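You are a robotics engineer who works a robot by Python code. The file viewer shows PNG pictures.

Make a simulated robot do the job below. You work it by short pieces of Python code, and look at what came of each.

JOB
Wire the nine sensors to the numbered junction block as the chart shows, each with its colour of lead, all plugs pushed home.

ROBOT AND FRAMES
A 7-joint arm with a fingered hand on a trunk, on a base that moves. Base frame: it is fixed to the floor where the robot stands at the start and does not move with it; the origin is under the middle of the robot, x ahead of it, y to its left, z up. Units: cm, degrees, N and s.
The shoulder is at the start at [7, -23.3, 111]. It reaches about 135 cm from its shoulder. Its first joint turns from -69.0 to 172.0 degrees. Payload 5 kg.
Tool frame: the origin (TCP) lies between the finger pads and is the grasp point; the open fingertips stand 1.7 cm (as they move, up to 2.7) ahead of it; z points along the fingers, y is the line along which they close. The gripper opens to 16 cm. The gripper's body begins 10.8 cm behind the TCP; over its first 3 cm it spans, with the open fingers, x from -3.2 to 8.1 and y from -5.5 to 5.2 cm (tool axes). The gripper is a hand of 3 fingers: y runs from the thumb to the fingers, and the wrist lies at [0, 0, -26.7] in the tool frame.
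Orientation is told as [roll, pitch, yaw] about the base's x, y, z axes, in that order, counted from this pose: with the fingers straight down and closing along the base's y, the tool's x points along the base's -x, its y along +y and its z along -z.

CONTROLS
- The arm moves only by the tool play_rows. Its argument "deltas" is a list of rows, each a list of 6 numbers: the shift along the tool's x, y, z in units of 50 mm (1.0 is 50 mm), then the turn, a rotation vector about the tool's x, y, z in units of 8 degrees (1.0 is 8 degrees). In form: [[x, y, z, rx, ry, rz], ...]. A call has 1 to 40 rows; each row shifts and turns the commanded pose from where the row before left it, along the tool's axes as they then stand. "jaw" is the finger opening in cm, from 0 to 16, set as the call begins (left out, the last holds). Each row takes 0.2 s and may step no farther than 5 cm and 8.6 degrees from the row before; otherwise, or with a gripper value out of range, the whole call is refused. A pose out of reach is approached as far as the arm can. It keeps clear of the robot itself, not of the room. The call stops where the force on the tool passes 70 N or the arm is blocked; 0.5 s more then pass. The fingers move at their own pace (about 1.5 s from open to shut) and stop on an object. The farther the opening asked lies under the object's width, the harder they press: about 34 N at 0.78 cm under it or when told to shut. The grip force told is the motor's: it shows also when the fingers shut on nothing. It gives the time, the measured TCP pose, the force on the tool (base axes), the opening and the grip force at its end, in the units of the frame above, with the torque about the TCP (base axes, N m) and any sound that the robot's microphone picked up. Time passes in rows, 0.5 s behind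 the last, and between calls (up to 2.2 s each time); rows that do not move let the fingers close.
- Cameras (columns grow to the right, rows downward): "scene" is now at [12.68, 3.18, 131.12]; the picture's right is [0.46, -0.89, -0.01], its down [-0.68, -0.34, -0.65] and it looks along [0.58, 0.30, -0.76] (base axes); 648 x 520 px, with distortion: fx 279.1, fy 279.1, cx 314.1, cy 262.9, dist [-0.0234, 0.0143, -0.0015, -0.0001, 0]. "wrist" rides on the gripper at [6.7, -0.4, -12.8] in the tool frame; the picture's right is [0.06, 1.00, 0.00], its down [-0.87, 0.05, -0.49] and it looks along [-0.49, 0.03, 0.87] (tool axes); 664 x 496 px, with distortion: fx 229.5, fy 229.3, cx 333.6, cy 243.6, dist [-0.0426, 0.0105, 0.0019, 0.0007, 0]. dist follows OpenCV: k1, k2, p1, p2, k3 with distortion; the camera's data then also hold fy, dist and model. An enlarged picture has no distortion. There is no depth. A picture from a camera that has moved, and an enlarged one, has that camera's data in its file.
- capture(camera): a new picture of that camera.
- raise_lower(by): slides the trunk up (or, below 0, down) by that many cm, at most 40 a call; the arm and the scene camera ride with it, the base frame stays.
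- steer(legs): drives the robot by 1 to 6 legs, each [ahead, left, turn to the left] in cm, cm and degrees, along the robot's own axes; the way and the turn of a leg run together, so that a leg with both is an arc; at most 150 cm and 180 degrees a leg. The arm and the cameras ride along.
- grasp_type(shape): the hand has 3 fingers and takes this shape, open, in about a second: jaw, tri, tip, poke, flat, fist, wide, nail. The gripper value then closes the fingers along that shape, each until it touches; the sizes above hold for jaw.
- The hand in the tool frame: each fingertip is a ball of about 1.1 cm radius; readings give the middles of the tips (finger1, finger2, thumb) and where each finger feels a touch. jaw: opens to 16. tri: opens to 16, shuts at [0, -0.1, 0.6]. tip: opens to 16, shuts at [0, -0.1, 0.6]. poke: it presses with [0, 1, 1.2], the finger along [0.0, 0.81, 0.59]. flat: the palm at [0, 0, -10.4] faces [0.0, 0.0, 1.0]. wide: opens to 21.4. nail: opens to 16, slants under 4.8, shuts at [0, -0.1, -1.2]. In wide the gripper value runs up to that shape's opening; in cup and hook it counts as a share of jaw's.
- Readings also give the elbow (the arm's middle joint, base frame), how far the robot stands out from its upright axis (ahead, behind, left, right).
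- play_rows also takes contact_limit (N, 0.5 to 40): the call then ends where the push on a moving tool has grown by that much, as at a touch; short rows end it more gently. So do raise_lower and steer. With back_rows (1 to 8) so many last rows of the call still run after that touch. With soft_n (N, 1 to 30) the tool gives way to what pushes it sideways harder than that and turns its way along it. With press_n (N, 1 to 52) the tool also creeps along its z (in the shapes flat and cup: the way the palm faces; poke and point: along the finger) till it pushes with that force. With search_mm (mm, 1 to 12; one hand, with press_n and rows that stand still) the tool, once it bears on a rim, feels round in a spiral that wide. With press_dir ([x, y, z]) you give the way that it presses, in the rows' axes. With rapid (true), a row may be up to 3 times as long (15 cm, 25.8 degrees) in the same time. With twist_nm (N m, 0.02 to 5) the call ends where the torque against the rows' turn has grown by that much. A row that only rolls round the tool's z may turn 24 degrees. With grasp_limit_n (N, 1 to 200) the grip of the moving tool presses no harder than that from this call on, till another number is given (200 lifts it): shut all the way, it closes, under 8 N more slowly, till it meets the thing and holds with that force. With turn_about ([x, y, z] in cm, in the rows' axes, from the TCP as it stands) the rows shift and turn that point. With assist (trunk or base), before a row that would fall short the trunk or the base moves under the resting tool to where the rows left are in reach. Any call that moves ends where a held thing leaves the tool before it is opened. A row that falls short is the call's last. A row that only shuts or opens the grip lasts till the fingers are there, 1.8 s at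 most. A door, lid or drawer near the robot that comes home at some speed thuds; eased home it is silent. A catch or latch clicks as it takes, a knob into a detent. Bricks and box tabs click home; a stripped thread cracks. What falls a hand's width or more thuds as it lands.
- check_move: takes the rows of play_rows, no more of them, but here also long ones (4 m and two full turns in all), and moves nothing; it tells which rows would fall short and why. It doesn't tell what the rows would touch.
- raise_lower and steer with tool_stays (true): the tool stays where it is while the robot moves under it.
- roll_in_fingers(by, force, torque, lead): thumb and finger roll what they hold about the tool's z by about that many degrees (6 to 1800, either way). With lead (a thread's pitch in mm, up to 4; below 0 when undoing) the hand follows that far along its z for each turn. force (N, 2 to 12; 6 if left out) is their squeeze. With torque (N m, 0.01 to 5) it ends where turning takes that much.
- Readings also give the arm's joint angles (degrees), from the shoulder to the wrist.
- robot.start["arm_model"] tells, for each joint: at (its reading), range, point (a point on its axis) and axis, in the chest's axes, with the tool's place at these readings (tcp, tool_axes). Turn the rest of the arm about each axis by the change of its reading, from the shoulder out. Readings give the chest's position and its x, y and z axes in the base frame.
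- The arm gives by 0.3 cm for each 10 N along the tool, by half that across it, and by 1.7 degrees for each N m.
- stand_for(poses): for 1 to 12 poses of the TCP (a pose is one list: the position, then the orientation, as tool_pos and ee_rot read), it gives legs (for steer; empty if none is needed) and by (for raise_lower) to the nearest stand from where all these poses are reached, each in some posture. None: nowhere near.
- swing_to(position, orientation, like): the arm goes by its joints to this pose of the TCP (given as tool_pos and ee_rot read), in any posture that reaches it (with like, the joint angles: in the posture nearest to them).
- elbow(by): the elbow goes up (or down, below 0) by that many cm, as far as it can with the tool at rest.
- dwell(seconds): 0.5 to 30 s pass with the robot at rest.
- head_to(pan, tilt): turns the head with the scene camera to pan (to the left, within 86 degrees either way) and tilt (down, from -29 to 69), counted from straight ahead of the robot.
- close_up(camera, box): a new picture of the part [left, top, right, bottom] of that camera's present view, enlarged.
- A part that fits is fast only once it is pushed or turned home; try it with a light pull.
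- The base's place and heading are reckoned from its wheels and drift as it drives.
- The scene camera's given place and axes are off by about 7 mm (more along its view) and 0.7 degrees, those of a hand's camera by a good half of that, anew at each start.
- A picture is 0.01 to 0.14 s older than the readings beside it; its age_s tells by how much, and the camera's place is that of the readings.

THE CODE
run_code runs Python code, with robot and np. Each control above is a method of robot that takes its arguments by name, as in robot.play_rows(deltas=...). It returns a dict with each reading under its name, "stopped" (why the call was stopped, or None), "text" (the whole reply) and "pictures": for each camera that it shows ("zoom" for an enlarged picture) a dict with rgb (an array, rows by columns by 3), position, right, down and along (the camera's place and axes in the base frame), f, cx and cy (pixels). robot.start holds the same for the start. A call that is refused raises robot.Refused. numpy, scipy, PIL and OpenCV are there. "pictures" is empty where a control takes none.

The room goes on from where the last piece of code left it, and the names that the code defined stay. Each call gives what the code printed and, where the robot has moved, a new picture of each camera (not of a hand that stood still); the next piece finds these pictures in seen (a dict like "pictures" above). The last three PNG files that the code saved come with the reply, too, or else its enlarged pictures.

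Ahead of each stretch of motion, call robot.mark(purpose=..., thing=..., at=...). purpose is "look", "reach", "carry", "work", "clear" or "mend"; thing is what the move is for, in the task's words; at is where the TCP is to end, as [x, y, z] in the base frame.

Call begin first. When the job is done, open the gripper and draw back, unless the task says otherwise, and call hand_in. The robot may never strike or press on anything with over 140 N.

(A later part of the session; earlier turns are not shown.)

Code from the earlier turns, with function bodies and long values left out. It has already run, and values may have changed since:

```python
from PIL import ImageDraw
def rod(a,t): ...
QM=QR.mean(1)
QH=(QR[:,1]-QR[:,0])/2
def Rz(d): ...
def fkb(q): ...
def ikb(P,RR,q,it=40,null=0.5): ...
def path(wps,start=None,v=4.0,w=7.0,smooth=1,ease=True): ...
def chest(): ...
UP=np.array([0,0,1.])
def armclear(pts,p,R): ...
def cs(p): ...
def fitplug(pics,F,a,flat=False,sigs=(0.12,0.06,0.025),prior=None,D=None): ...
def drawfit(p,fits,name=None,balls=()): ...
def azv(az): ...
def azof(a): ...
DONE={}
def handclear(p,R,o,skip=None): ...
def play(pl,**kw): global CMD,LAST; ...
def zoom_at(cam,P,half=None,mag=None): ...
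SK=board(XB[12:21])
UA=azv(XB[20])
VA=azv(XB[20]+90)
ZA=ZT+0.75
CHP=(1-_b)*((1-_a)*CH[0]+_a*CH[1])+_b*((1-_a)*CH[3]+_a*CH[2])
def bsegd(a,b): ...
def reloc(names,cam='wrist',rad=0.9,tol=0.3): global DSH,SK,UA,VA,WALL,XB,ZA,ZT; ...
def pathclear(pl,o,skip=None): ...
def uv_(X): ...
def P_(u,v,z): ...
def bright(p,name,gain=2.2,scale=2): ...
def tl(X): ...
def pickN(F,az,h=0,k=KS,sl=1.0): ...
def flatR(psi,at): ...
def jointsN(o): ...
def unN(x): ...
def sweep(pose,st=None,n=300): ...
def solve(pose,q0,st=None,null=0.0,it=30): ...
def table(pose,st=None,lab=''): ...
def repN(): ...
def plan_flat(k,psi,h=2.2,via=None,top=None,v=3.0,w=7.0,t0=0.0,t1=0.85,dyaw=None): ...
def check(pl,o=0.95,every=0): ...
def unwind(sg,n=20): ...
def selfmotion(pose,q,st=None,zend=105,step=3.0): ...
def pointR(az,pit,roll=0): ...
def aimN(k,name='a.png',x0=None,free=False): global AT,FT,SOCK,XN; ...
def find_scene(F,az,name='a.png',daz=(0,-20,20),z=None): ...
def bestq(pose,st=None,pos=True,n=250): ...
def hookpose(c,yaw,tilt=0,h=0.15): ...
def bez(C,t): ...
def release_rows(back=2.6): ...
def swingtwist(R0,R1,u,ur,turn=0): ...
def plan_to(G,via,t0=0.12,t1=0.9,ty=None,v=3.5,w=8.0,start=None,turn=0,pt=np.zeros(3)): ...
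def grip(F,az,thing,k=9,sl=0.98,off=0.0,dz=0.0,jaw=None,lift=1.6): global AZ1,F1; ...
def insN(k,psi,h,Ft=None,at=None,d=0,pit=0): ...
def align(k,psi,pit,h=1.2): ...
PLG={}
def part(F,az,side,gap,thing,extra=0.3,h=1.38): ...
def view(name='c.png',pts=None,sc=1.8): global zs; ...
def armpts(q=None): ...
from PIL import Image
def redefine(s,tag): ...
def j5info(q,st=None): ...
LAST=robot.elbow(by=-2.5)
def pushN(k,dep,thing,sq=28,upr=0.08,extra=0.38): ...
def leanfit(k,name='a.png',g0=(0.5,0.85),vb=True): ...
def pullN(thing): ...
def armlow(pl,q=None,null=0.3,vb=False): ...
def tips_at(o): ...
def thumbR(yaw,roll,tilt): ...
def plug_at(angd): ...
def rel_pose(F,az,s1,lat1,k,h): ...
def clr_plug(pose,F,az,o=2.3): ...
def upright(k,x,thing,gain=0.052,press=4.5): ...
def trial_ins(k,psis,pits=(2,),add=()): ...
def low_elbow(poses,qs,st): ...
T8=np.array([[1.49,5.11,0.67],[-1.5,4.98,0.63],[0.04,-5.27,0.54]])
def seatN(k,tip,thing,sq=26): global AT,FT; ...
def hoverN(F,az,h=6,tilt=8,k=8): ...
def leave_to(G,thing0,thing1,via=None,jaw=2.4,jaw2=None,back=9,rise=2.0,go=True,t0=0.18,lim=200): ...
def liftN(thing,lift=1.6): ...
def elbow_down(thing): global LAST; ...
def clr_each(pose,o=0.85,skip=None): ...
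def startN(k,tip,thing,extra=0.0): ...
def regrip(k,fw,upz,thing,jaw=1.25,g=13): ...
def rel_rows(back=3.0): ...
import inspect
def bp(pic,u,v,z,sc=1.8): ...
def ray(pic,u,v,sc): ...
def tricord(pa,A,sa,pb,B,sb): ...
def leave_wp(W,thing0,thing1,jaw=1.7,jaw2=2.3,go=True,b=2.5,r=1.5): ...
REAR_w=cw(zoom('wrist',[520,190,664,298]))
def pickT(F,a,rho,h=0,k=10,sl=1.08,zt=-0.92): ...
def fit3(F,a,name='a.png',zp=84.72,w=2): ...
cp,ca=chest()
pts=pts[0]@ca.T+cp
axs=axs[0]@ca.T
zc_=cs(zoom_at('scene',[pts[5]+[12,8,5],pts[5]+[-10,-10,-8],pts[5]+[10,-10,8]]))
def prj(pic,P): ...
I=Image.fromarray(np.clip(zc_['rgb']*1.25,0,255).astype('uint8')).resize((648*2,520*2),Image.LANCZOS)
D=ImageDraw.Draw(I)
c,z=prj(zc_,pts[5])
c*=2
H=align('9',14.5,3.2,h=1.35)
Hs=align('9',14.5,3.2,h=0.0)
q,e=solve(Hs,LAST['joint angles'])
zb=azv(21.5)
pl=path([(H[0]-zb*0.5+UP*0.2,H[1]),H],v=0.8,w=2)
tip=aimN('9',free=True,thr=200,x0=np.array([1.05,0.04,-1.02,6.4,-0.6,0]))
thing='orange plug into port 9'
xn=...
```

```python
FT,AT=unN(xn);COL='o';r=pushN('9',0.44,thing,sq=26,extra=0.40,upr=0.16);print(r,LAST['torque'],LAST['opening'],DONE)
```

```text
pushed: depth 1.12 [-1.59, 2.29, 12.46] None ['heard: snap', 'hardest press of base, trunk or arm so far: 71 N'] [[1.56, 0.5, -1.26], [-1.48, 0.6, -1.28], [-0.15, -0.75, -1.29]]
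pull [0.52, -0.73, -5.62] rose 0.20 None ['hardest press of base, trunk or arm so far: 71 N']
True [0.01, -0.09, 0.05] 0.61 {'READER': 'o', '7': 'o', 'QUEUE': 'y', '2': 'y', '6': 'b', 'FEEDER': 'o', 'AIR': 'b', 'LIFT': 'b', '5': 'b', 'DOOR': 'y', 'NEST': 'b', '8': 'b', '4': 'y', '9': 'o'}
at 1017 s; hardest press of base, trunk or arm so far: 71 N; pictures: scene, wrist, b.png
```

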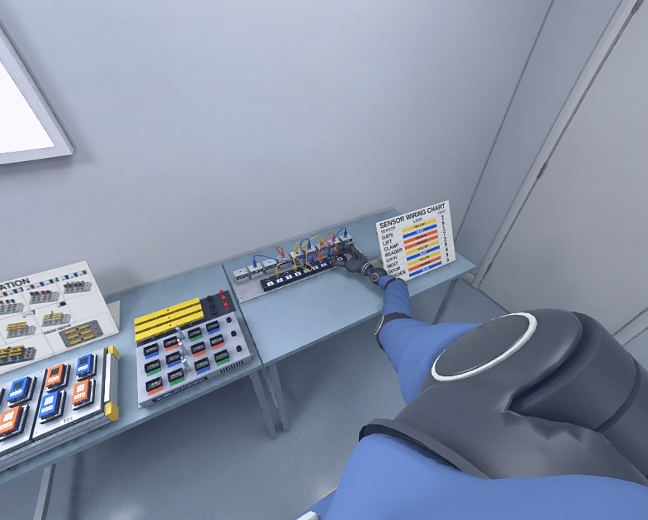

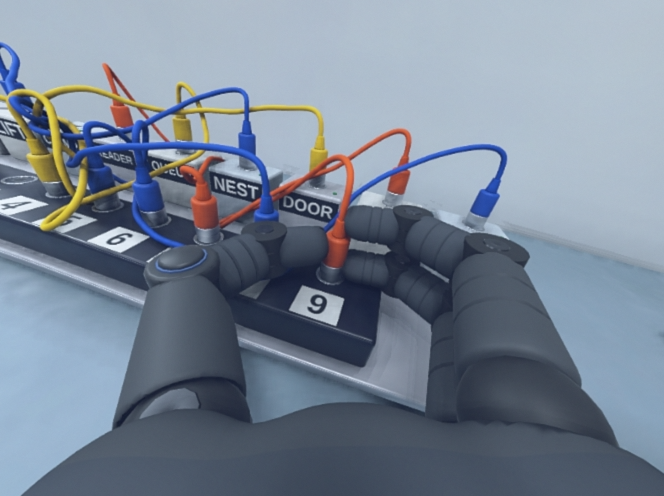

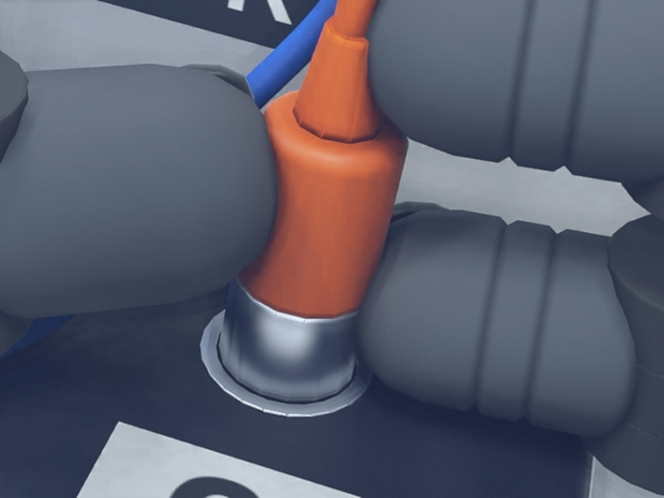

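```python
print(LAST['text']);print(QM,QH)
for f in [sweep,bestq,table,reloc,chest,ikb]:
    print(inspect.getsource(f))
bright(REAR_w,'a.png',1.2,1.5)
```

```text
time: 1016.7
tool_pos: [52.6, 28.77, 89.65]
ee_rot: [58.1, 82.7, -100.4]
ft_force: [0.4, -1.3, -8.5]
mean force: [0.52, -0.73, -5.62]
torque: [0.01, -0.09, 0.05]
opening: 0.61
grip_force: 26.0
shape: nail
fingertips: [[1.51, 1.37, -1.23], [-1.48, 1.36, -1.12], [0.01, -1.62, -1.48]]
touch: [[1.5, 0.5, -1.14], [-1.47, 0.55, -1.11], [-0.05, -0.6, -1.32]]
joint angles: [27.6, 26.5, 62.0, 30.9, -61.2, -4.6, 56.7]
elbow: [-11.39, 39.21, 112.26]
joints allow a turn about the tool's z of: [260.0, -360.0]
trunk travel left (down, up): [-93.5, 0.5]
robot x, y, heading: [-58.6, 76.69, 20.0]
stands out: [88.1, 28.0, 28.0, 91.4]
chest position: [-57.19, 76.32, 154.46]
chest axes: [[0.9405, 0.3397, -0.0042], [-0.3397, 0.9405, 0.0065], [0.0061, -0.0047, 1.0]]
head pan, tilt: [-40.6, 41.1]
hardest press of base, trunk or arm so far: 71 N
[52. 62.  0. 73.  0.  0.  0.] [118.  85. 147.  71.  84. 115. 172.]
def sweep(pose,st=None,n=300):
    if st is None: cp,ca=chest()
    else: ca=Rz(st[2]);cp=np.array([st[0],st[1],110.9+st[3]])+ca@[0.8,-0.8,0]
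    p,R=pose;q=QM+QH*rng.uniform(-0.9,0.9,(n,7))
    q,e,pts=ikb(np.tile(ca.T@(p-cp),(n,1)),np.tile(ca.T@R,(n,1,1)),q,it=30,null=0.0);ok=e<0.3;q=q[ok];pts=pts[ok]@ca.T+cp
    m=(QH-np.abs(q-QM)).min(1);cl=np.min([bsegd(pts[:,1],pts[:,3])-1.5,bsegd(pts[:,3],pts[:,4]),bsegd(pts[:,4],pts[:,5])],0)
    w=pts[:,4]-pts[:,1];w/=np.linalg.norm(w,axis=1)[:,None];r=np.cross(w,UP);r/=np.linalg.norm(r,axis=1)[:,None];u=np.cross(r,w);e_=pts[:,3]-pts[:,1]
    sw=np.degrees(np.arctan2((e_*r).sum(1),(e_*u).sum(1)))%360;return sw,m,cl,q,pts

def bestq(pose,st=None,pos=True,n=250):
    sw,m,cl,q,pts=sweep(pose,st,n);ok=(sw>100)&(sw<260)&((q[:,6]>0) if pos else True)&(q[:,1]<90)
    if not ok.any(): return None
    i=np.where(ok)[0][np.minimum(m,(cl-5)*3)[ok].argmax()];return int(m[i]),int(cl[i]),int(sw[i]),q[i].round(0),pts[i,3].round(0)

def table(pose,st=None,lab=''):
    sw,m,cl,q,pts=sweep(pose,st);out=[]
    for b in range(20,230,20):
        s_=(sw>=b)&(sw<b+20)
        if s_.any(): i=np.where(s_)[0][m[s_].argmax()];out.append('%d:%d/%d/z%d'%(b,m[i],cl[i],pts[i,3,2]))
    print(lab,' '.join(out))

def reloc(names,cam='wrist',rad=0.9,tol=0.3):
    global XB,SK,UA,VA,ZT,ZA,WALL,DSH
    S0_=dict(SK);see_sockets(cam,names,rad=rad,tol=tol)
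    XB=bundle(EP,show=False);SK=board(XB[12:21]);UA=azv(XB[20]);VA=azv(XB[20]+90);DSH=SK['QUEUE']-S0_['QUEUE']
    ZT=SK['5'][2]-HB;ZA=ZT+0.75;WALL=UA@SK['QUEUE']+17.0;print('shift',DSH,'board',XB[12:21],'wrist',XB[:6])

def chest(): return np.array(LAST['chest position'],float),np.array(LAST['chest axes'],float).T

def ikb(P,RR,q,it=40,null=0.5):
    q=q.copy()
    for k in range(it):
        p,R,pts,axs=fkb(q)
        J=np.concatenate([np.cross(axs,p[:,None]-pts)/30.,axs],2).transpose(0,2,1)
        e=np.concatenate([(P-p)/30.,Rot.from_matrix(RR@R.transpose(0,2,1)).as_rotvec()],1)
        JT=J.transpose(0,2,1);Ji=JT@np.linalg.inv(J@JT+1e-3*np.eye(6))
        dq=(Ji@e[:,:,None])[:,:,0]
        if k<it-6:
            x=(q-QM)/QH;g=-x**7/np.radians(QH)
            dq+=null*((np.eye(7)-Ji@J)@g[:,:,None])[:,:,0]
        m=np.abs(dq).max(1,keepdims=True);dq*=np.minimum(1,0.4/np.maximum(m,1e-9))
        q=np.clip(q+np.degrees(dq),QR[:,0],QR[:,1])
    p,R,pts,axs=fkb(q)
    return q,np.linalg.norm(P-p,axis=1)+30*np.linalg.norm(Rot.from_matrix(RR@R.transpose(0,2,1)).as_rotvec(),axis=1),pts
at 1017 s; hardest press of base, trunk or arm so far: 71 N; pictures: a.png
```

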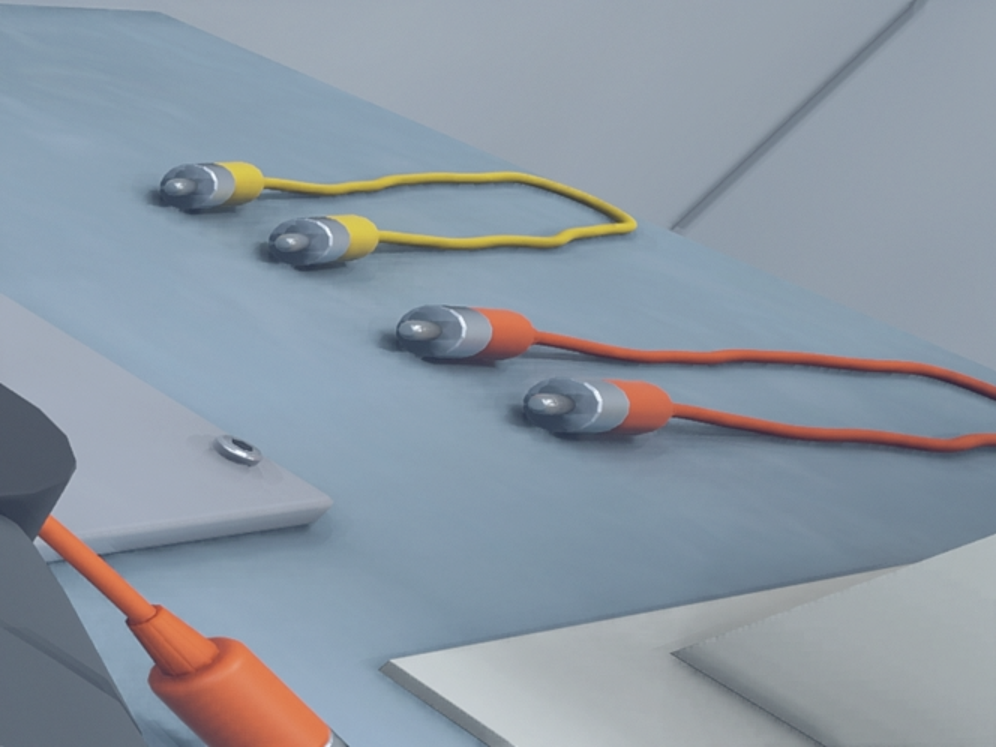

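```python
for nm,col,(u,v),az in (('yR1','y',(190,188),93),('yR2','y',(300,243),93),('oR1','o',(432,332),93),('oR2','o',(560,405),93)):
    COL=col;P=bp(REAR_w,u,v,ZA,sc=1.5);o=fitplug([REAR_w],P,azv(az),flat=True,sigs=(0.3,0.15,0.07));PLG[nm]=(o[0],azof(o[1]));print(nm,P.round(1),o[0].round(1),round(azof(o[1])),round(o[2],2),uv_(o[0]))
drawfit(REAR_w,[(PLG[n][0],azv(PLG[n][1])) for n in ('yR1','yR2','oR1','oR2')],'a.png')
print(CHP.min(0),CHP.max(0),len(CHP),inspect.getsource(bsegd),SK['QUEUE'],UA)
for u,v in ((385,665),(900,568),(675,655),(996,535)): print(bp(REAR_w,u,v,84.5,1.5).round(1))
for u,v in ((330,503),(0,295)): print(bp(REAR_w,u,v,84.9,1.5).round(1))
for u,v in ((160,12),(640,222),(996,372)): print(bp(REAR_w,u,v,84,1.5).round(1))
```

```text
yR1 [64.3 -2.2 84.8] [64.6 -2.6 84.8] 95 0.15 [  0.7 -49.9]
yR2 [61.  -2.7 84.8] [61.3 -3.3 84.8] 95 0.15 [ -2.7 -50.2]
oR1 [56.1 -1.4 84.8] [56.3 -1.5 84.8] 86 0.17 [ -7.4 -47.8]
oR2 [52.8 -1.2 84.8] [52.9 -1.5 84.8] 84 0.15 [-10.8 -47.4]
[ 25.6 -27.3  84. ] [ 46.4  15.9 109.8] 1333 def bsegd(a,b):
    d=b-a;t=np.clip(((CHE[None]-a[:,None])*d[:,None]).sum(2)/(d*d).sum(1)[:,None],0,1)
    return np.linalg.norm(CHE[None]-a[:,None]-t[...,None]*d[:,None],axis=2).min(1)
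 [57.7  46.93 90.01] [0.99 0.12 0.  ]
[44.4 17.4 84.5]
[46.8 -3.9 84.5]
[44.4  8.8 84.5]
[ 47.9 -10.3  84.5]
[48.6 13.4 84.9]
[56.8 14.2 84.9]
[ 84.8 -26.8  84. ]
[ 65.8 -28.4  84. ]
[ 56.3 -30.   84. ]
at 1017 s; hardest press of base, trunk or arm so far: 71 N; pictures: a.png
```

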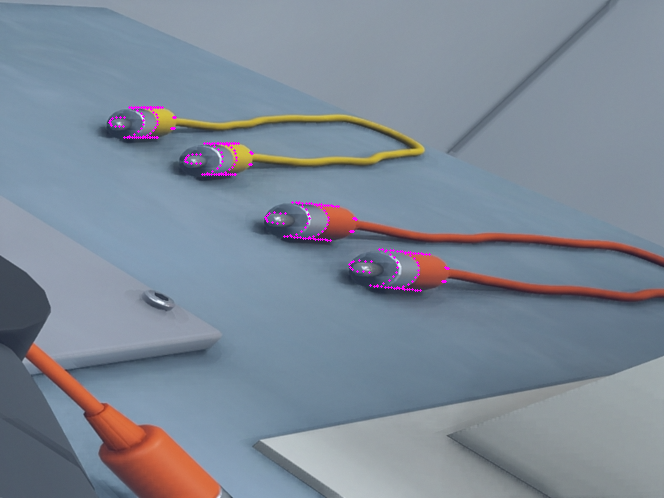

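```python
import time
def bestany(pose,st,n=120,j5=None):
    sw,m,cl,q,pts=sweep(pose,st,n)
    if not len(sw): return None
    sc=np.minimum(m,(cl-5)*4);ok=q[:,6]>0
    if j5: ok&=(pts[:,4,2]>j5)
    if not ok.any(): return None
    i=np.where(ok)[0][sc[ok].argmax()];return int(sc[i]),int(m[i]),round(float(cl[i]),1),int(sw[i]),q[i].round(0).astype(int).tolist()
Py=pickN(*PLG['yR1'],k=10);Po=pickN(*PLG['oR1'],k=10);print(handclear(*Py,2.3),handclear(*Po,8))
t=time.time()
for u in (-100,-90,-80):
  for v in (45,30,15,0,-20):
    for hd in (20,-10):
      b=P_(u,v,0);st=(b[0],b[1],hd,43.5);print(u,v,hd,b[:2].round(0),bestany(Py,st),bestany(Po,st))
print(time.time()-t)
```

```text
{'table': 0.02, 'wall': 8.39, 'sens': 18.6, 'block': 29.02, 'chart': 15.91, 'plugs': 20.17} {'table': -0.38, 'wall': 16.04, 'sens': 17.18, 'block': 26.09, 'chart': 7.4, 'plugs': 18.76}
-100 45 20 [-47.  79.] None None
-100 45 -10 [-47.  79.] None None
-100 30 20 [-45.  64.] None (3, 5, 6.0, 0, [51, 42, 29, 8, 0, -70, 145])
-100 30 -10 [-45.  64.] None None
-100 15 20 [-43.  49.] None (21, 21, 12.3, 292, [73, 28, 125, 34, 62, 12, 34])
-100 15 -10 [-43.  49.] None None
-100 0 20 [-42.  35.] (16, 23, 9.1, 197, [53, 19, 34, 25, 56, -70, 96]) (22, 22, 12.4, 288, [76, 10, 118, 55, 62, 3, 35])
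-100 0 -10 [-42.  35.] None (6, 15, 6.6, 196, [58, -7, 14, 18, 46, -69, 118])
-100 -20 20 [-39.  15.] (17, 17, 18.2, 281, [73, 2, 108, 40, 66, 1, 49]) (15, 15, 12.4, 289, [78, -7, 116, 65, 60, 0, 43])
-100 -20 -10 [-39.  15.] None (2, 2, 12.4, 254, [66, -21, 69, 15, 71, -17, 87])
-90 45 20 [-37.  80.] None None
-90 45 -10 [-37.  80.] None None
-90 30 20 [-35.  66.] (7, 7, 10.1, 177, [49, 43, 31, 9, 0, -71, 134]) (18, 18, 12.3, 290, [69, 39, 128, 32, 63, 11, 25])
-90 30 -10 [-35.  66.] None (3, 6, 6.0, 1, [61, 14, 9, 8, 3, -70, 144])
-90 15 20 [-33.  51.] (20, 20, 19.3, 287, [71, 28, 122, 34, 64, 9, 26]) (23, 23, 12.4, 289, [77, 20, 122, 61, 60, 2, 19])
-90 15 -10 [-33.  51.] None (20, 20, 12.1, 298, [76, -2, 123, 34, 59, 18, 33])
-90 0 20 [-32.  36.] (17, 17, 20.5, 279, [73, 10, 111, 55, 66, -4, 28]) (23, 23, 12.4, 293, [80, 6, 124, 75, 56, -1, 21])
-90 0 -10 [-32.  36.] (16, 16, 9.1, 196, [56, -7, 14, 22, 50, -70, 104]) (6, 6, 12.0, 312, [84, -16, 136, 56, 46, 19, 24])
-90 -20 20 [-29.  16.] (19, 19, 20.9, 300, [83, -4, 128, 70, 52, 6, 25]) (14, 14, 12.4, 305, [87, -8, 133, 85, 47, 0, 26])
-90 -20 -10 [-29.  16.] (5, 5, 7.0, 196, [49, -18, 5, 33, 64, -73, 102]) (-15, 4, 1.2, 178, [28, -6, -14, 69, 12, -98, 167])
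-80 45 20 [-27.  82.] None (18, 18, 9.7, 196, [40, 44, 58, 21, 49, -70, 80])
-80 45 -10 [-27.  82.] None None
-80 30 20 [-25.  67.] (20, 20, 10.8, 199, [43, 33, 53, 30, 64, -70, 65]) (22, 22, 12.4, 288, [74, 33, 125, 57, 61, 2, 9])
-80 30 -10 [-25.  67.] (6, 6, 10.2, 1, [61, 16, 10, 8, 2, -70, 135]) (22, 22, 12.3, 293, [75, 7, 121, 35, 61, 13, 24])
-80 15 20 [-24.  52.] (17, 17, 20.9, 278, [72, 19, 114, 59, 66, -6, 14]) (20, 20, 12.4, 293, [80, 19, 126, 78, 56, -2, 6])
-80 15 -10 [-24.  52.] (18, 18, 18.8, 284, [73, -2, 109, 31, 65, 7, 31]) (14, 14, 12.3, 304, [83, -9, 129, 63, 51, 11, 14])
-80 0 20 [-22.  37.] (22, 22, 20.9, 286, [77, 5, 118, 75, 61, -6, 12]) (21, 21, 12.4, 283, [76, 0, 117, 89, 63, -13, 15])
-80 0 -10 [-22.  37.] (5, 5, 19.9, 317, [86, -14, 141, 59, 41, 20, 8]) (3, 3, 12.4, 314, [89, -19, 139, 76, 41, 10, 13])
-80 -20 20 [-19.  17.] (13, 13, 20.9, 305, [87, -7, 134, 87, 46, -1, 14]) (10, 10, 12.4, 302, [86, -13, 132, 98, 48, -9, 21])
-80 -20 -10 [-19.  17.] (-13, 16, 1.6, 174, [28, -5, -18, 69, 31, -99, 142]) (-7, 0, 3.2, 148, [30, 7, -44, 75, 82, -115, 121])
7.861736059188843
at 1017 s; hardest press of base, trunk or arm so far: 71 N; pictures: none, as the robot has not moved
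```

```python
def tab2(pose,st,lab,j5=False):
    sw,m,cl,q,pts=sweep(pose,st,n=400);out=[]
    for b in range(120,320,20):
        s_=(sw>=b)&(sw<b+20)&(q[:,6]>-30)
        if s_.any(): i=np.where(s_)[0][m[s_].argmax()];out.append('%d:%d/%s'%(b,m[i],('%.1f'%pts[i,4,2]) if j5 else '%d'%cl[i]))
    print('  %-6s'%lab,' '.join(out))
FTn,ATn=unN(np.array([1.12,0.03,-0.78,6.3,0.5,0]))
for u,v,hd in ((-80,30,20),(-84,24,20),(-82,30,35),(-86,15,25)):
    b=P_(u,v,0);st=(b[0],b[1],hd,43.5);print(u,v,hd,b.round(0))
    tab2(Py,st,'yR');tab2(Po,st,'oR')
    for k,psi in (('CLAMP',0),('GATE',-10),('3',-53),('1',-22)): tab2(insN(k,psi,0.05,FTn,ATn,pit=6),st,k,True)
    for v_ in (0,15): tab2(pickN(P_(-30,v_,ZA),187,k=10),st,'pick%d'%v_)
```

```text
-80 30 20 [-25.  67.   0.]
  yR     160:25/2 180:32/6 200:19/11 220:13/15 240:12/19 260:16/19 280:19/19 300:7/19
  oR     160:19/0 180:18/0 220:3/12 240:8/12 260:17/12 280:19/12 300:12/12
  CLAMP  120:39/93.8 140:42/94.0 160:34/94.7 180:19/95.1 200:7/95.1
  GATE   120:7/92.1 140:20/93.5 160:28/94.3 180:21/95.2 200:11/96.0
  3      180:9/94.3 200:10/94.4
  1      140:5/90.9 160:22/92.6 180:24/92.8 200:14/93.9 220:1/94.7
  pick0  120:1/29 140:5/29 160:8/29 180:8/29 200:3/29
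  pick15 120:1/33 140:6/42 160:8/44 180:8/43 200:6/41
-84 24 20 [-29.  60.   0.]
  yR     160:24/2 180:31/5 200:17/9 220:11/14 240:11/18 260:16/19 280:19/19 300:8/19
  oR     160:17/0 180:17/0 220:2/12 240:8/12 260:15/12 280:23/12 300:14/12
  CLAMP  120:35/93.4 140:42/93.9 160:35/94.4 180:19/95.0 200:10/95.2
  GATE   120:7/91.8 140:19/93.4 160:25/94.1 180:20/95.1 200:9/96.2
  3      180:5/94.5 200:7/94.9
  1      140:4/90.8 160:19/92.6 180:22/92.9 200:11/94.2 220:0/95.0
  pick0  140:5/29 160:7/29 180:7/29 200:5/29
  pick15 120:0/30 140:5/39 160:7/42 180:7/42 200:5/40
-82 30 35 [-27.  67.   0.]
  yR     160:26/3 180:32/7 200:21/12 220:14/16 240:13/19 260:15/19 280:9/19
  oR     160:19/0 180:18/0 220:3/12 240:8/12 260:18/12 280:18/12 300:7/12
  CLAMP  120:39/94.1 140:39/94.5 160:27/95.0 180:14/95.2 200:3/95.0 280:0/92.0
  GATE   120:7/92.3 140:21/93.6 160:30/94.4 180:23/95.0 200:9/95.9
  3      180:11/94.1 200:9/94.4
  1      140:5/91.1 160:24/92.7 180:24/92.8 200:4/94.3
  pick0  120:1/29 140:6/29 160:8/29 180:8/29 200:2/29 220:1/29
  pick15 120:3/36 140:7/43 160:9/44 180:9/44 200:0/42
-86 15 25 [-29.  51.   0.]
  yR     160:22/1 180:20/0 200:3/8 220:5/15 240:10/18 260:16/20 280:21/20 300:13/20
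  oR     140:2/1 160:14/1 180:14/1 240:7/12 260:18/12 280:23/12 300:13/12
  CLAMP  120:27/92.9 140:37/93.8 160:34/94.1 180:22/95.0 200:10/95.5
  GATE   120:1/91.1 140:13/93.0 160:21/94.6 180:18/95.2 200:8/96.6
  3      180:0/94.7 200:3/95.3
  1      160:12/92.5 180:18/93.2 200:10/94.3
  pick0  120:0/27 140:4/29 160:7/29 180:7/29 200:5/27
  pick15 140:4/32 160:7/40 180:7/40 200:4/39
at 1017 s; hardest press of base, trunk or arm so far: 71 N; pictures: none, as the robot has not moved
```

```python
def low(pose,st,lo=165,hi=215,n=200,ch=True):
    sw,m,cl,q,pts=sweep(pose,st,n);ok=(sw>lo)&(sw<hi)&(q[:,6]>0)
    if not ok.any(): return None
    sc=np.minimum(m,(cl-5)*4) if ch else m;i=np.where(ok)[0][sc[ok].argmax()];return '%d/%.1f/%d(q4 %d)'%(m[i],cl[i],sw[i],q[i,3])
P3=insN('3',-53,0.05,FTn,ATn,pit=6)
for u in (-79,-83):
  for v in (32,37,42,47):
    for hd in (20,30,40):
      b=P_(u,v,0);st=(b[0],b[1],hd,43.5);print(u,v,hd,'yR',low(Py,st),'oR',low(Po,st),'3',low(P3,st,ch=False),'pick',low(pickN(P_(-30,5,ZA),187,k=10),st,ch=False))
```

```text
-79 32 20 yR 23/10.8/197(q4 29) oR 3/3.8/184(q4 47) 3 11/58.1/198(q4 90) pick 8/34.6/180(q4 122)
-79 32 30 yR 20/11.6/198(q4 31) oR 1/4.1/183(q4 48) 3 11/58.1/199(q4 94) pick 9/34.6/180(q4 124)
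-79 32 40 yR 24/11.2/194(q4 32) oR 3/5.2/184(q4 47) 3 11/58.1/197(q4 98) pick 10/34.6/171(q4 126)
-79 37 20 yR 22/10.5/190(q4 24) oR 10/7.9/198(q4 38) 3 13/58.1/195(q4 92) pick 8/34.6/180(q4 121)
-79 37 30 yR 21/11.8/193(q4 23) oR 11/7.5/194(q4 40) 3 13/58.1/193(q4 96) pick 9/34.6/177(q4 123)
-79 37 40 yR 23/11.2/189(q4 25) oR 12/8.4/194(q4 38) 3 13/58.1/192(q4 99) pick 9/34.6/173(q4 124)
-79 42 20 yR 7/11.2/178(q4 9) oR 21/9.7/200(q4 28) 3 15/58.1/192(q4 94) pick 8/34.6/182(q4 120)
-79 42 30 yR 11/10.7/178(q4 13) oR 20/10.0/200(q4 28) 3 15/58.1/190(q4 97) pick 8/34.6/180(q4 121)
-79 42 40 yR None oR 22/11.0/201(q4 26) 3 15/58.1/185(q4 100) pick 8/34.6/174(q4 122)
-79 47 20 yR None oR 18/9.2/193(q4 20) 3 18/58.1/186(q4 95) pick 7/34.6/175(q4 118)
-79 47 30 yR None oR 17/9.8/193(q4 19) 3 14/58.1/177(q4 97) pick 8/34.6/178(q4 119)
-79 47 40 yR None oR 17/9.5/190(q4 19) 3 17/58.1/179(q4 100) pick 8/34.6/177(q4 120)
-83 32 20 yR 21/10.5/192(q4 23) oR 6/8.1/203(q4 39) 3 11/58.1/196(q4 86) pick 7/34.6/184(q4 118)
-83 32 30 yR 24/10.5/193(q4 26) oR 8/5.7/190(q4 42) 3 10/58.1/200(q4 91) pick 8/34.6/181(q4 121)
-83 32 40 yR 23/11.3/193(q4 25) oR 7/7.2/194(q4 41) 3 12/58.1/196(q4 94) pick 8/34.6/177(q4 123)
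-83 37 20 yR 16/9.2/180(q4 18) oR 18/8.3/198(q4 32) 3 14/58.1/192(q4 88) pick 7/34.6/179(q4 117)
-83 37 30 yR 18/9.9/184(q4 20) oR 12/11.6/213(q4 29) 3 14/58.1/194(q4 93) pick 8/34.6/177(q4 120)
-83 37 40 yR 17/10.3/184(q4 19) oR 17/9.5/199(q4 31) 3 14/58.1/191(q4 96) pick 8/34.6/174(q4 121)
-83 42 20 yR None oR 20/9.3/196(q4 22) 3 15/58.1/187(q4 89) pick 7/34.6/179(q4 116)
-83 42 30 yR None oR 19/10.1/198(q4 21) 3 17/58.1/188(q4 94) pick 7/34.6/184(q4 118)
-83 42 40 yR None oR 20/9.6/194(q4 22) 3 17/58.1/184(q4 97) pick 8/34.6/179(q4 119)
-83 47 20 yR None oR 9/7.9/185(q4 11) 3 17/58.1/188(q4 91) pick 7/34.6/179(q4 114)
-83 47 30 yR None oR 18/6.0/180(q4 20) 3 18/58.1/184(q4 95) pick 7/34.6/182(q4 116)
-83 47 40 yR None oR None 3 19/58.1/178(q4 97) pick 7/34.6/181(q4 117)
at 1017 s; hardest press of base, trunk or arm so far: 71 N; pictures: none, as the robot has not moved
```

```python
def simq(pl,q,st=None,null=0.3,every=0):
    if st is None: cp,ca=chest()
    else: ca=Rz(st[2]);cp=np.array([st[0],st[1],110.9+st[3]])+ca@[0.8,-0.8,0]
    q=np.array(q,float);mm=99;cm=99;em=0;mj=0
    for i,(p,R) in enumerate(pl):
        qq,e,pts=ikb((ca.T@(p-cp))[None],(ca.T@R)[None],q[None],it=9,null=null);q=qq[0];pts=pts[0]@ca.T+cp;em=max(em,e[0]);m=QH-np.abs(q-QM)
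        if m.min()<mm: mm=m.min();mj=int(m.argmin())+1
        c=armclear(pts,p,R)[0];cm=min(cm,min(c))
        w=pts[4]-pts[1];w/=np.linalg.norm(w);r=np.cross(w,UP);r/=np.linalg.norm(r);u=np.cross(r,w);e_=pts[3]-pts[1];sw=np.degrees(np.arctan2(e_@r,e_@u))%360
        if every and (i%every==0 or i==len(pl)-1): print('  ',i,p.round(0),q.round(0),'sw %d'%sw,'elb',pts[3].round(0),c,'e%.1f'%e[0])
    print('margin %.0f(j%d) chart %.1f err %.1f q %s sw %d'%(mm,mj,cm,em,q.round(0),sw));return q
b0=np.array([-58.6,76.69]);b1=P_(-80,35,0)[:2];dB=np.r_[b1-b0,0];ST1=(b1[0],b1[1],20,43.5);print(b1,dB)
Fy,azy=PLG['yR1'];Gp=pickN(Fy,azy,k=10);Gh=(Gp[0]+np.array([3.3,0,0])+UP*5,Gp[1])
Ghi=(np.array([60,4,119.]),Gp[1]);Gpre=(Ghi[0]-dB,Ghi[1]);print(Gpre[0])
RELUP=False;rl,zb=rel_rows()
for psi,pt_,pm in ((-10,20,P_(-19,-12,100)),(-25,40,P_(-20,-12,105)),(-40,50,P_(-22,-15,110)),(-20,20,P_(-20,-10,108))):
    Rm=rod(azv(97+psi),np.radians(pt_))@flatR(7+psi,AT)
    pl=path([(rl[-1][0]-zb*1.5+UP*2.5+VA*1.0,rl[-1][1]),(pm,Rm),(Gpre[0]+[0,12,0],Gpre[1]),Gpre],v=4,w=7.5,start=rl[-1]);print(psi,pt_,len(pl),pathclear(rl+pl,2.3))
    q=simq(rl+pl[1:],LAST['joint angles'])
    p2=path([(np.array([66,-2,108]),Gh[1]),Gh,(Gh[0]-UP*5,Gh[1])],start=Ghi,v=3);simq(p2,q,ST1)
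```

```text
[-26.   71.8] [32.6  -4.89  0.  ]
[ 27.4    8.89 119.  ]
-10 20 24 {'table': 2.37, 'wall': 24.16, 'sens': 4.53, 'block': 0.09, 'chart': -0.53, 'plugs': -0.12}
margin 0(j6) chart 4.5 err 17.3 q [  29.   36.   43.   83.    4. -115.  128.] sw 177
margin 0(j6) chart 9.2 err 12.7 q [ 38.  41.  42.  25.   9. -78. 120.] sw 181
-25 40 24 {'table': 2.37, 'wall': 24.16, 'sens': 4.53, 'block': 0.09, 'chart': -0.53, 'plugs': -0.12}
margin 0(j6) chart 4.5 err 17.3 q [  29.   36.   43.   83.    4. -115.  128.] sw 177
margin 0(j6) chart 9.2 err 12.7 q [ 38.  41.  42.  25.   9. -78. 120.] sw 181
-40 50 24 {'table': 2.37, 'wall': 24.16, 'sens': 4.53, 'block': 0.09, 'chart': -0.53, 'plugs': -0.12}
margin 0(j6) chart 4.5 err 17.3 q [  29.   36.   43.   83.    4. -115.  128.] sw 177
margin 0(j6) chart 9.2 err 12.7 q [ 38.  41.  42.  25.   9. -78. 120.] sw 181
-20 20 24 {'table': 2.37, 'wall': 24.16, 'sens': 4.53, 'block': 0.09, 'chart': -0.53, 'plugs': -0.12}
margin 0(j6) chart 4.5 err 17.5 q [  29.   36.   43.   83.    5. -115.  128.] sw 177
margin 0(j6) chart 9.2 err 12.7 q [ 38.  41.  42.  25.   9. -78. 120.] sw 181
at 1017 s; hardest press of base, trunk or arm so far: 71 N; pictures: none, as the robot has not moved
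```

```python
def slant(R,t,hd=-35): return rod(azv(hd+90),np.radians(-t))@R
for hi,t,yaw in (((58,12,113),40,20),((58,15,110),35,30),((60,8,115),45,10),((56,20,108),35,40)):
    Ghi=(np.array(hi,float),slant(Rz(yaw)@Gp[1],t));Gpre=(Ghi[0]-dB,Ghi[1])
    Rm=rod(azv(97-15),np.radians(25))@flatR(7-15,AT)
    pl=path([(rl[-1][0]-zb*1.5+UP*2.5+VA*1.0,rl[-1][1]),(P_(-21,-12,101),Rm),Gpre],v=4,w=7.5,start=rl[-1]);print(hi,t,yaw,Ghi[1][:,2].round(2),len(pl),pathclear(pl,2.3))
    q=simq(rl+pl[1:],LAST['joint angles'])
    cc=[]
    for s_ in np.linspace(0,1,9):
        b=b0+(b1-b0)*s_;ca=Rz(20);cp=np.array([b[0],b[1],154.4])+ca@[0.8,-0.8,0];pts=fkb(q[None])[2][0]@ca.T+cp;P=(Gpre[0]+dB*s_,Gpre[1]);cc.append((min(armclear(pts,*P)[0]),handclear(*P,2.3)['chart']))
    print('  drive',cc)
    p2=path([(np.array([66,0,104]),slant(Gh[1],15)),Gh,(Gh[0]-UP*5,Gh[1])],start=Ghi,v=3);simq(p2,q,ST1,every=3);print(pathclear(p2,8))
```

```text
(58, 12, 113) 40 20 [ 0.53 -0.37 -0.77] 15 {'table': 3.57, 'wall': 27.07, 'sens': 7.44, 'block': 1.29, 'chart': 0.12, 'plugs': 2.16}
margin 19(j2) chart 4.5 err 0.0 q [  5.  22.  35. 112.  36. -92.  96.] sw 163
  drive [(25.3, 13.99), (21.7, 10.49), (18.4, 7.31), (15.5, 4.47), (13.2, 3.0), (11.9, 1.75), (12.0, 2.69), (13.4, 4.96), (15.8, 7.75)]
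   0 [ 58.  12. 113.] [  5.  22.  35. 112.  36. -92.  96.] sw 163 elb [  5.  33. 104.] [33.8, 20.1, 21.1, 15.8] e0.0
   3 [ 61.   7. 109.] [ 12.  26.  37.  98.  36. -97.  99.] sw 166 elb [ 11.  31. 107.] [29.6, 15.0, 18.9, 17.4] e0.0
   6 [ 65.   1. 104.] [ 22.  31.  39.  77.  36. -99. 102.] sw 171 elb [ 19.  30. 112.] [25.2, 11.3, 21.0, 20.3] e0.0
   9 [67. -2. 97.] [ 29.  34.  41.  58.  33. -95. 101.] sw 176 elb [ 24.  29. 116.] [23.1, 9.4, 20.9, 21.9] e0.0
   12 [68. -5. 88.] [ 39.  39.  42.  32.  28. -83. 103.] sw 183 elb [ 29.  27. 123.] [21.8, 10.7, 21.4, 24.0] e0.0
   14 [68. -5. 84.] [ 42.  41.  43.  20.  23. -75. 107.] sw 186 elb [ 30.  26. 127.] [22.5, 11.1, 20.6, 24.2] e0.0
margin 16(j6) chart 9.3 err 0.0 q [ 42.  41.  43.  20.  23. -75. 107.] sw 186
{'table': -0.38, 'wall': 4.32, 'sens': 18.76, 'block': 27.23, 'chart': 6.29, 'plugs': 18.78}
(58, 15, 110) 35 30 [ 0.47 -0.33 -0.82] 15 {'table': 3.57, 'wall': 27.07, 'sens': 7.44, 'block': 1.29, 'chart': 0.12, 'plugs': 2.16}
margin 19(j2) chart 4.5 err 0.0 q [  5.  22.  33. 111.  31. -95.  93.] sw 162
  drive [(24.2, 13.96), (20.7, 10.56), (17.3, 7.26), (14.1, 4.3), (11.7, 1.23), (10.3, -0.41), (10.5, 1.45), (12.2, 4.07), (14.9, 7.51)]
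   0 [ 58.  15. 110.] [  5.  22.  33. 111.  30. -95.  93.] sw 162 elb [  4.  33. 104.] [34.0, 19.7, 20.5, 14.9] e0.0
   3 [ 61.   9. 108.] [ 11.  25.  36.  99.  32. -98.  98.] sw 165 elb [ 10.  32. 106.] [30.2, 15.0, 18.3, 16.9] e0.0
   6 [ 65.   2. 105.] [  20.   30.   38.   81.   34. -100.  103.] sw 170 elb [ 17.  30. 111.] [25.9, 11.6, 20.4, 19.9] e0.0
   9 [67. -2. 99.] [ 27.  33.  40.  63.  33. -96. 103.] sw 175 elb [ 22.  30. 115.] [23.6, 9.7, 20.8, 21.5] e0.0
   12 [68. -4. 91.] [ 35.  37.  42.  41.  29. -88. 103.] sw 180 elb [ 27.  28. 121.] [21.8, 9.8, 21.2, 23.4] e0.0
   15 [68. -5. 84.] [ 42.  41.  43.  21.  22. -75. 107.] sw 185 elb [ 30.  26. 126.] [22.4, 11.0, 20.5, 24.2] e0.0
margin 15(j6) chart 9.3 err 0.0 q [ 42.  41.  43.  21.  22. -75. 107.] sw 185
{'table': -0.38, 'wall': 4.32, 'sens': 18.39, 'block': 24.29, 'chart': 6.03, 'plugs': 15.53}
(60, 8, 115) 45 10 [ 0.58 -0.41 -0.71] 16 {'table': 3.57, 'wall': 27.07, 'sens': 7.44, 'block': 1.29, 'chart': 0.12, 'plugs': 2.16}
margin 19(j2) chart 4.5 err 0.0 q [ 11.  20.  41. 110.  36. -86.  97.] sw 171
  drive [(24.3, 12.83), (20.9, 9.8), (17.9, 7.5), (15.4, 5.78), (13.7, 3.57), (13.0, 2.77), (13.5, 4.5), (15.1, 6.41), (17.4, 9.34)]
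   0 [ 60.   8. 115.] [ 11.  19.  41. 109.  36. -85.  97.] sw 171 elb [  8.  37. 104.] [33.4, 19.4, 20.9, 17.4] e0.0
   3 [ 63.   4. 109.] [ 15.  26.  39.  94.  38. -95. 100.] sw 169 elb [ 13.  32. 108.] [28.5, 14.2, 19.5, 18.4] e0.0
   6 [ 66.  -0. 102.] [ 24.  32.  39.  72.  35. -98. 102.] sw 172 elb [ 20.  30. 114.] [24.4, 10.7, 21.3, 20.9] e0.0
   9 [67. -3. 94.] [ 31.  35.  41.  51.  32. -92. 101.] sw 178 elb [ 25.  29. 118.] [22.5, 9.3, 21.1, 22.5] e0.0
   12 [68. -5. 86.] [ 41.  40.  43.  25.  26. -79. 104.] sw 185 elb [ 30.  26. 125.] [22.1, 11.1, 21.1, 24.2] e0.0
   13 [68. -5. 84.] [ 42.  41.  43.  20.  23. -75. 107.] sw 186 elb [ 30.  26. 127.] [22.5, 11.1, 20.6, 24.2] e0.0
margin 16(j6) chart 9.3 err 0.0 q [ 42.  41.  43.  20.  23. -75. 107.] sw 186
{'table': -0.38, 'wall': 4.32, 'sens': 18.77, 'block': 28.93, 'chart': 7.55, 'plugs': 19.91}
(56, 20, 108) 35 40 [ 0.47 -0.33 -0.82] 14 {'table': 3.57, 'wall': 27.07, 'sens': 7.44, 'block': 1.29, 'chart': 0.12, 'plugs': 2.16}
margin 19(j2) chart 4.5 err 0.0 q [ -0.  23.  27. 115.  33. -96.  89.] sw 155
  drive [(26.9, 16.78), (23.5, 13.35), (20.2, 9.99), (17.0, 6.8), (14.3, 3.62), (12.3, 0.88), (11.5, 1.61), (12.2, 2.81), (14.1, 6.16)]
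   0 [ 56.  20. 108.] [ -0.  23.  27. 115.  33. -95.  89.] sw 155 elb [  0.  31. 104.] [35.9, 22.0, 22.4, 14.1] e0.0
   3 [ 59.  14. 107.] [  7.  25.  31. 104.  35. -98.  93.] sw 160 elb [  6.  31. 105.] [32.1, 16.9, 18.6, 15.1] e0.0
   6 [ 63.   6. 105.] [  15.   28.   36.   89.   36. -100.   98.] sw 166 elb [ 14.  31. 109.] [27.7, 12.4, 18.7, 18.4] e0.0
   9 [ 66.  -1. 102.] [ 25.  32.  39.  70.  37. -98. 101.] sw 172 elb [ 21.  30. 114.] [24.2, 10.6, 21.4, 21.0] e0.0
   12 [68. -3. 94.] [ 32.  35.  41.  50.  33. -92. 100.] sw 178 elb [ 25.  29. 118.] [22.4, 9.4, 21.3, 22.6] e0.0
   15 [68. -5. 86.] [ 41.  40.  43.  25.  26. -78. 103.] sw 185 elb [ 30.  26. 126.] [22.2, 11.3, 21.2, 24.2] e0.0
   16 [68. -5. 84.] [ 42.  41.  43.  20.  23. -75. 106.] sw 186 elb [ 30.  26. 127.] [22.5, 11.3, 20.6, 24.2] e0.0
margin 15(j6) chart 9.4 err 0.0 q [ 42.  41.  43.  20.  23. -75. 106.] sw 186
{'table': -0.38, 'wall': 4.32, 'sens': 16.58, 'block': 20.71, 'chart': 4.79, 'plugs': 12.93}
at 1017 s; hardest press of base, trunk or arm so far: 71 N; pictures: none, as the robot has not moved
```

```python
print(T8 if 'T8' in globals() else None)
for o_ in (8,7,6,4.8,4,3,2.3,0.9): print(o_,np.round(jointsN(o_)[1],1).tolist())
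Gh=(Gp[0]+np.array([3.0,0,0])+UP*6,Gp[1])
Ghi=(np.array([58,13,121.]),slant(Rz(15)@Gp[1],52));Gpre=(Ghi[0]-dB,Ghi[1])
Rm=rod(azv(97-12),np.radians(18))@flatR(7-12,AT)
W=[(rl[-1][0]-zb*1.5+UP*2.5+VA*1.5,rl[-1][1]),(P_(-21,-13,103),Rm),Gpre]
pl=path(W,v=4,w=7.5,start=rl[-1]);print(len(pl),pathclear(pl,2.3),[handclear(*x,1.6)['chart'] for x in rl+pl])
q=simq(rl+pl[1:],LAST['joint angles']);cc=[]
for s_ in np.linspace(0,1,9):
    b=b0+(b1-b0)*s_;ca=Rz(20);cp=np.array([b[0],b[1],154.4])+ca@[0.8,-0.8,0];pts=fkb(q[None])[2][0]@ca.T+cp;P=(Gpre[0]+dB*s_,Gpre[1]);cc.append((min(armclear(pts,*P)[0]),handclear(*P,2.3)['chart']))
print('  drive',cc)
p2=path([(np.array([66,0,106]),slant(Gh[1],20)),Gh,(Gh[0]-UP*5,Gh[1])],start=Ghi,v=3);simq(p2,q,ST1,every=3);simq(p2,q,ST1,null=0);print(pathclear(p2,8));ok,pc=check(rl+pl[1:],o=1.6)
```

```text
[[ 1.49  5.11  0.67]
 [-1.5   4.98  0.63]
 [ 0.04 -5.27  0.54]]
8 [[-1.5, 5.0, -0.9], [-1.5, 7.3, -2.5], [-1.5, 8.5, -6.6], [-1.5, 3.4, -11.5]]
7 [[-1.5, 4.6, -0.9], [-1.5, 6.9, -2.4], [-1.5, 8.1, -6.4], [-1.5, 3.4, -11.5]]
6 [[-1.5, 4.0, -1.0], [-1.5, 6.4, -2.3], [-1.5, 7.7, -6.3], [-1.5, 3.4, -11.5]]
4.8 [[-1.5, 3.4, -1.0], [-1.5, 5.9, -2.1], [-1.5, 7.3, -6.1], [-1.5, 3.4, -11.5]]
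4 [[-1.5, 3.0, -1.1], [-1.5, 5.5, -2.0], [-1.5, 7.0, -6.0], [-1.5, 3.4, -11.5]]
3 [[-1.5, 2.6, -1.1], [-1.5, 5.0, -1.9], [-1.5, 6.7, -5.9], [-1.5, 3.4, -11.5]]
2.3 [[-1.5, 2.2, -1.2], [-1.5, 4.7, -1.8], [-1.5, 6.4, -5.8], [-1.5, 3.4, -11.5]]
0.9 [[-1.5, 1.5, -1.2], [-1.5, 4.1, -1.6], [-1.5, 5.9, -5.6], [-1.5, 3.4, -11.5]]
15 {'table': 3.57, 'wall': 27.07, 'sens': 7.44, 'block': 1.29, 'chart': 0.12, 'plugs': 2.16} [-0.5, -0.53, -0.48, -0.16, 0.12, 0.12, 2.15, 3.89, 6.56, 6.94, 8.26, 9.52, 9.5, 10.05, 11.37, 13.17, 14.98, 16.37, 17.95, 19.24]
margin 18(j2) chart 4.5 err 0.0 q [  3.  27.  29. 119.  53. -87.  92.] sw 155
  drive [(30.2, 19.13), (27.0, 16.16), (24.1, 13.75), (21.7, 11.17), (19.8, 9.52), (18.6, 8.56), (18.3, 9.0), (18.9, 10.64), (20.4, 12.29)]
   0 [ 58.  13. 121.] [  3.  27.  29. 118.  52. -87.  93.] sw 156 elb [  4.  29. 106.] [32.9, 24.1, 26.3, 20.4] e0.0
   3 [ 61.   9. 116.] [  9.  27.  33. 107.  50. -92.  94.] sw 161 elb [  9.  30. 107.] [30.3, 19.2, 22.8, 19.4] e0.0
   6 [ 64.   3. 110.] [ 17.  29.  36.  91.  46. -97.  95.] sw 167 elb [ 15.  30. 110.] [27.0, 14.1, 21.3, 19.6] e0.0
   9 [ 66.  -1. 103.] [ 24.  32.  39.  72.  43. -97.  96.] sw 172 elb [ 21.  30. 114.] [24.4, 11.1, 21.9, 20.8] e0.0
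   12 [67. -3. 95.] [ 32.  35.  40.  51.  39. -92.  95.] sw 178 elb [ 25.  29. 118.] [22.4, 9.8, 21.8, 22.2] e0.0
   15 [68. -5. 87.] [ 41.  40.  43.  26.  31. -80.  99.] sw 185 elb [ 30.  27. 125.] [22.2, 11.5, 21.8, 23.9] e0.0
   16 [68. -5. 85.] [ 42.  40.  43.  22.  29. -76. 101.] sw 187 elb [ 30.  26. 126.] [22.4, 11.4, 21.2, 23.9] e0.0
margin 18(j6) chart 9.8 err 0.0 q [ 42.  40.  43.  22.  29. -76. 101.] sw 187
margin 17(j6) chart 10.1 err 0.0 q [ 43.  40.  44.  21.  30. -76.  99.] sw 187
{'table': 0.62, 'wall': 4.62, 'sens': 19.19, 'block': 29.33, 'chart': 9.01, 'plugs': 20.37}
18 rows {'table': 2.37, 'wall': 24.16, 'sens': 4.52, 'block': 0.06, 'chart': -0.53, 'plugs': -0.08} | every row is in reach
at 1017 s; hardest press of base, trunk or arm so far: 71 N; pictures: scene, wrist
```

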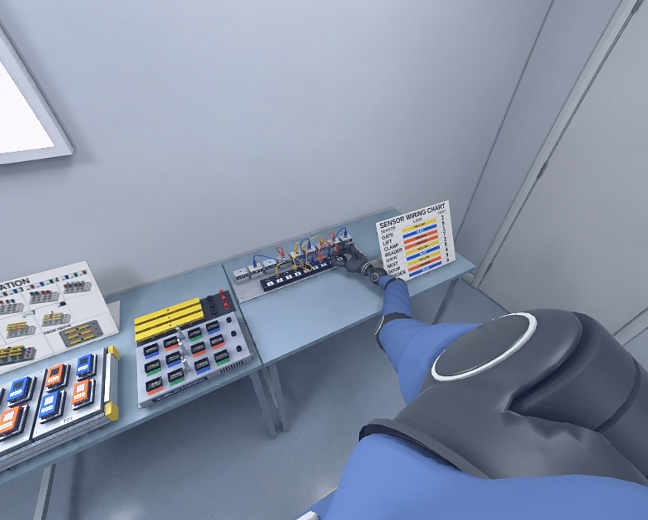

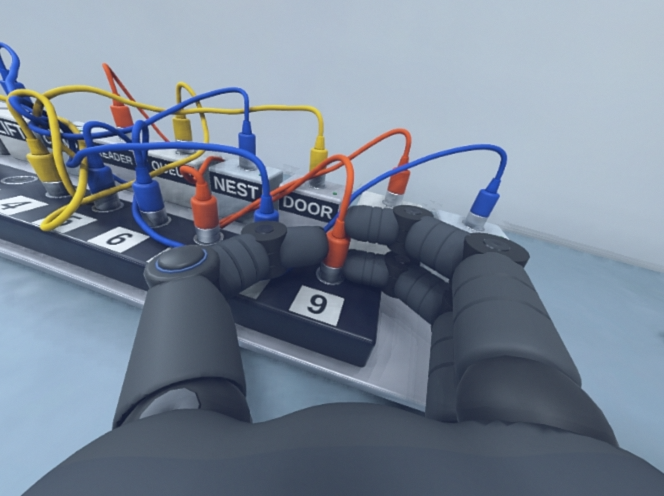

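```python
robot.mark(purpose='clear',thing='orange plug in port 9',at=list(map(float,rl[-1][0])))
play(rl,jaw=1.9,grasp_limit_n=200,contact_limit=12)
if not LAST['stopped']:
    robot.mark(purpose='reach',thing='yellow lead behind the chart',at=list(map(float,Gpre[0])))
    play(pl,jaw=7.2,grasp_limit_n=200);view('c.png');print(LAST['text'])
```

```text
t 1018.9 stop None pos [49.91 27.4  91.04] err [ 0.   -0.04  0.27] ang 0.1 F [0.1, 1.0, 1.1] open 1.94 grip 0.1 q [25.1, 23.5, 65.7, 39.6, -63.7, -8.5, 60.4] elb [-13.55, 41.26, 109.73]
    torque: [0.0, 0.0, -0.02] | fingertips: [[1.46, 2.1, -1.31], [-1.51, 2.14, -1.12], [0.0, -2.22, -1.35]] | joints allow a turn about the tool's z of: [270.0, -360.0] | hardest press of base, trunk or arm so far: 71 N
t 1022.6 stop None pos [ 25.61  17.9  121.22] err [0.21 0.02 0.22] ang 0.5 F [0.0, 0.5, -0.2] open 7.14 grip 0.0 q [3.1, 29.2, 26.7, 118.6, 60.9, -87.7, 87.0] elb [-28.15, 32.39, 106.29]
    torque: [-0.04, -0.01, -0.02] | fingertips: [[1.58, 4.67, 0.57], [-1.55, 4.7, 0.65], [0.04, -4.8, 0.52]] | joints allow a turn about the tool's z of: [100.0, -360.0] | hardest press of base, trunk or arm so far: 71 N
time: 1022.6
tool_pos: [25.44, 17.74, 121.32]
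ee_rot: [-28.6, 45.5, 108.3]
ft_force: [0.0, 0.5, -0.2]
torque: [-0.04, -0.01, -0.02]
opening: 7.14
grip_force: 0.0
shape: nail
fingertips: [[1.58, 4.67, 0.57], [-1.55, 4.7, 0.65], [0.04, -4.8, 0.52]]
joint angles: [3.1, 29.2, 26.7, 118.6, 60.9, -87.7, 87.0]
elbow: [-28.15, 32.39, 106.29]
joints allow a turn about the tool's z of: [100.0, -360.0]
trunk travel left (down, up): [-93.5, 0.5]
robot x, y, heading: [-58.6, 76.7, 20.0]
stands out: [64.5, 28.0, 28.0, 88.7]
chest position: [-57.66, 76.36, 154.4]
chest axes: [[0.9404, 0.3401, -0.0016], [-0.3401, 0.9404, 0.0058], [0.0035, -0.0049, 1.0]]
head pan, tilt: [-40.6, 41.1]
hardest press of base, trunk or arm so far: 71 N
at 1023 s; hardest press of base, trunk or arm so far: 71 N; pictures: scene, wrist, c.png
```

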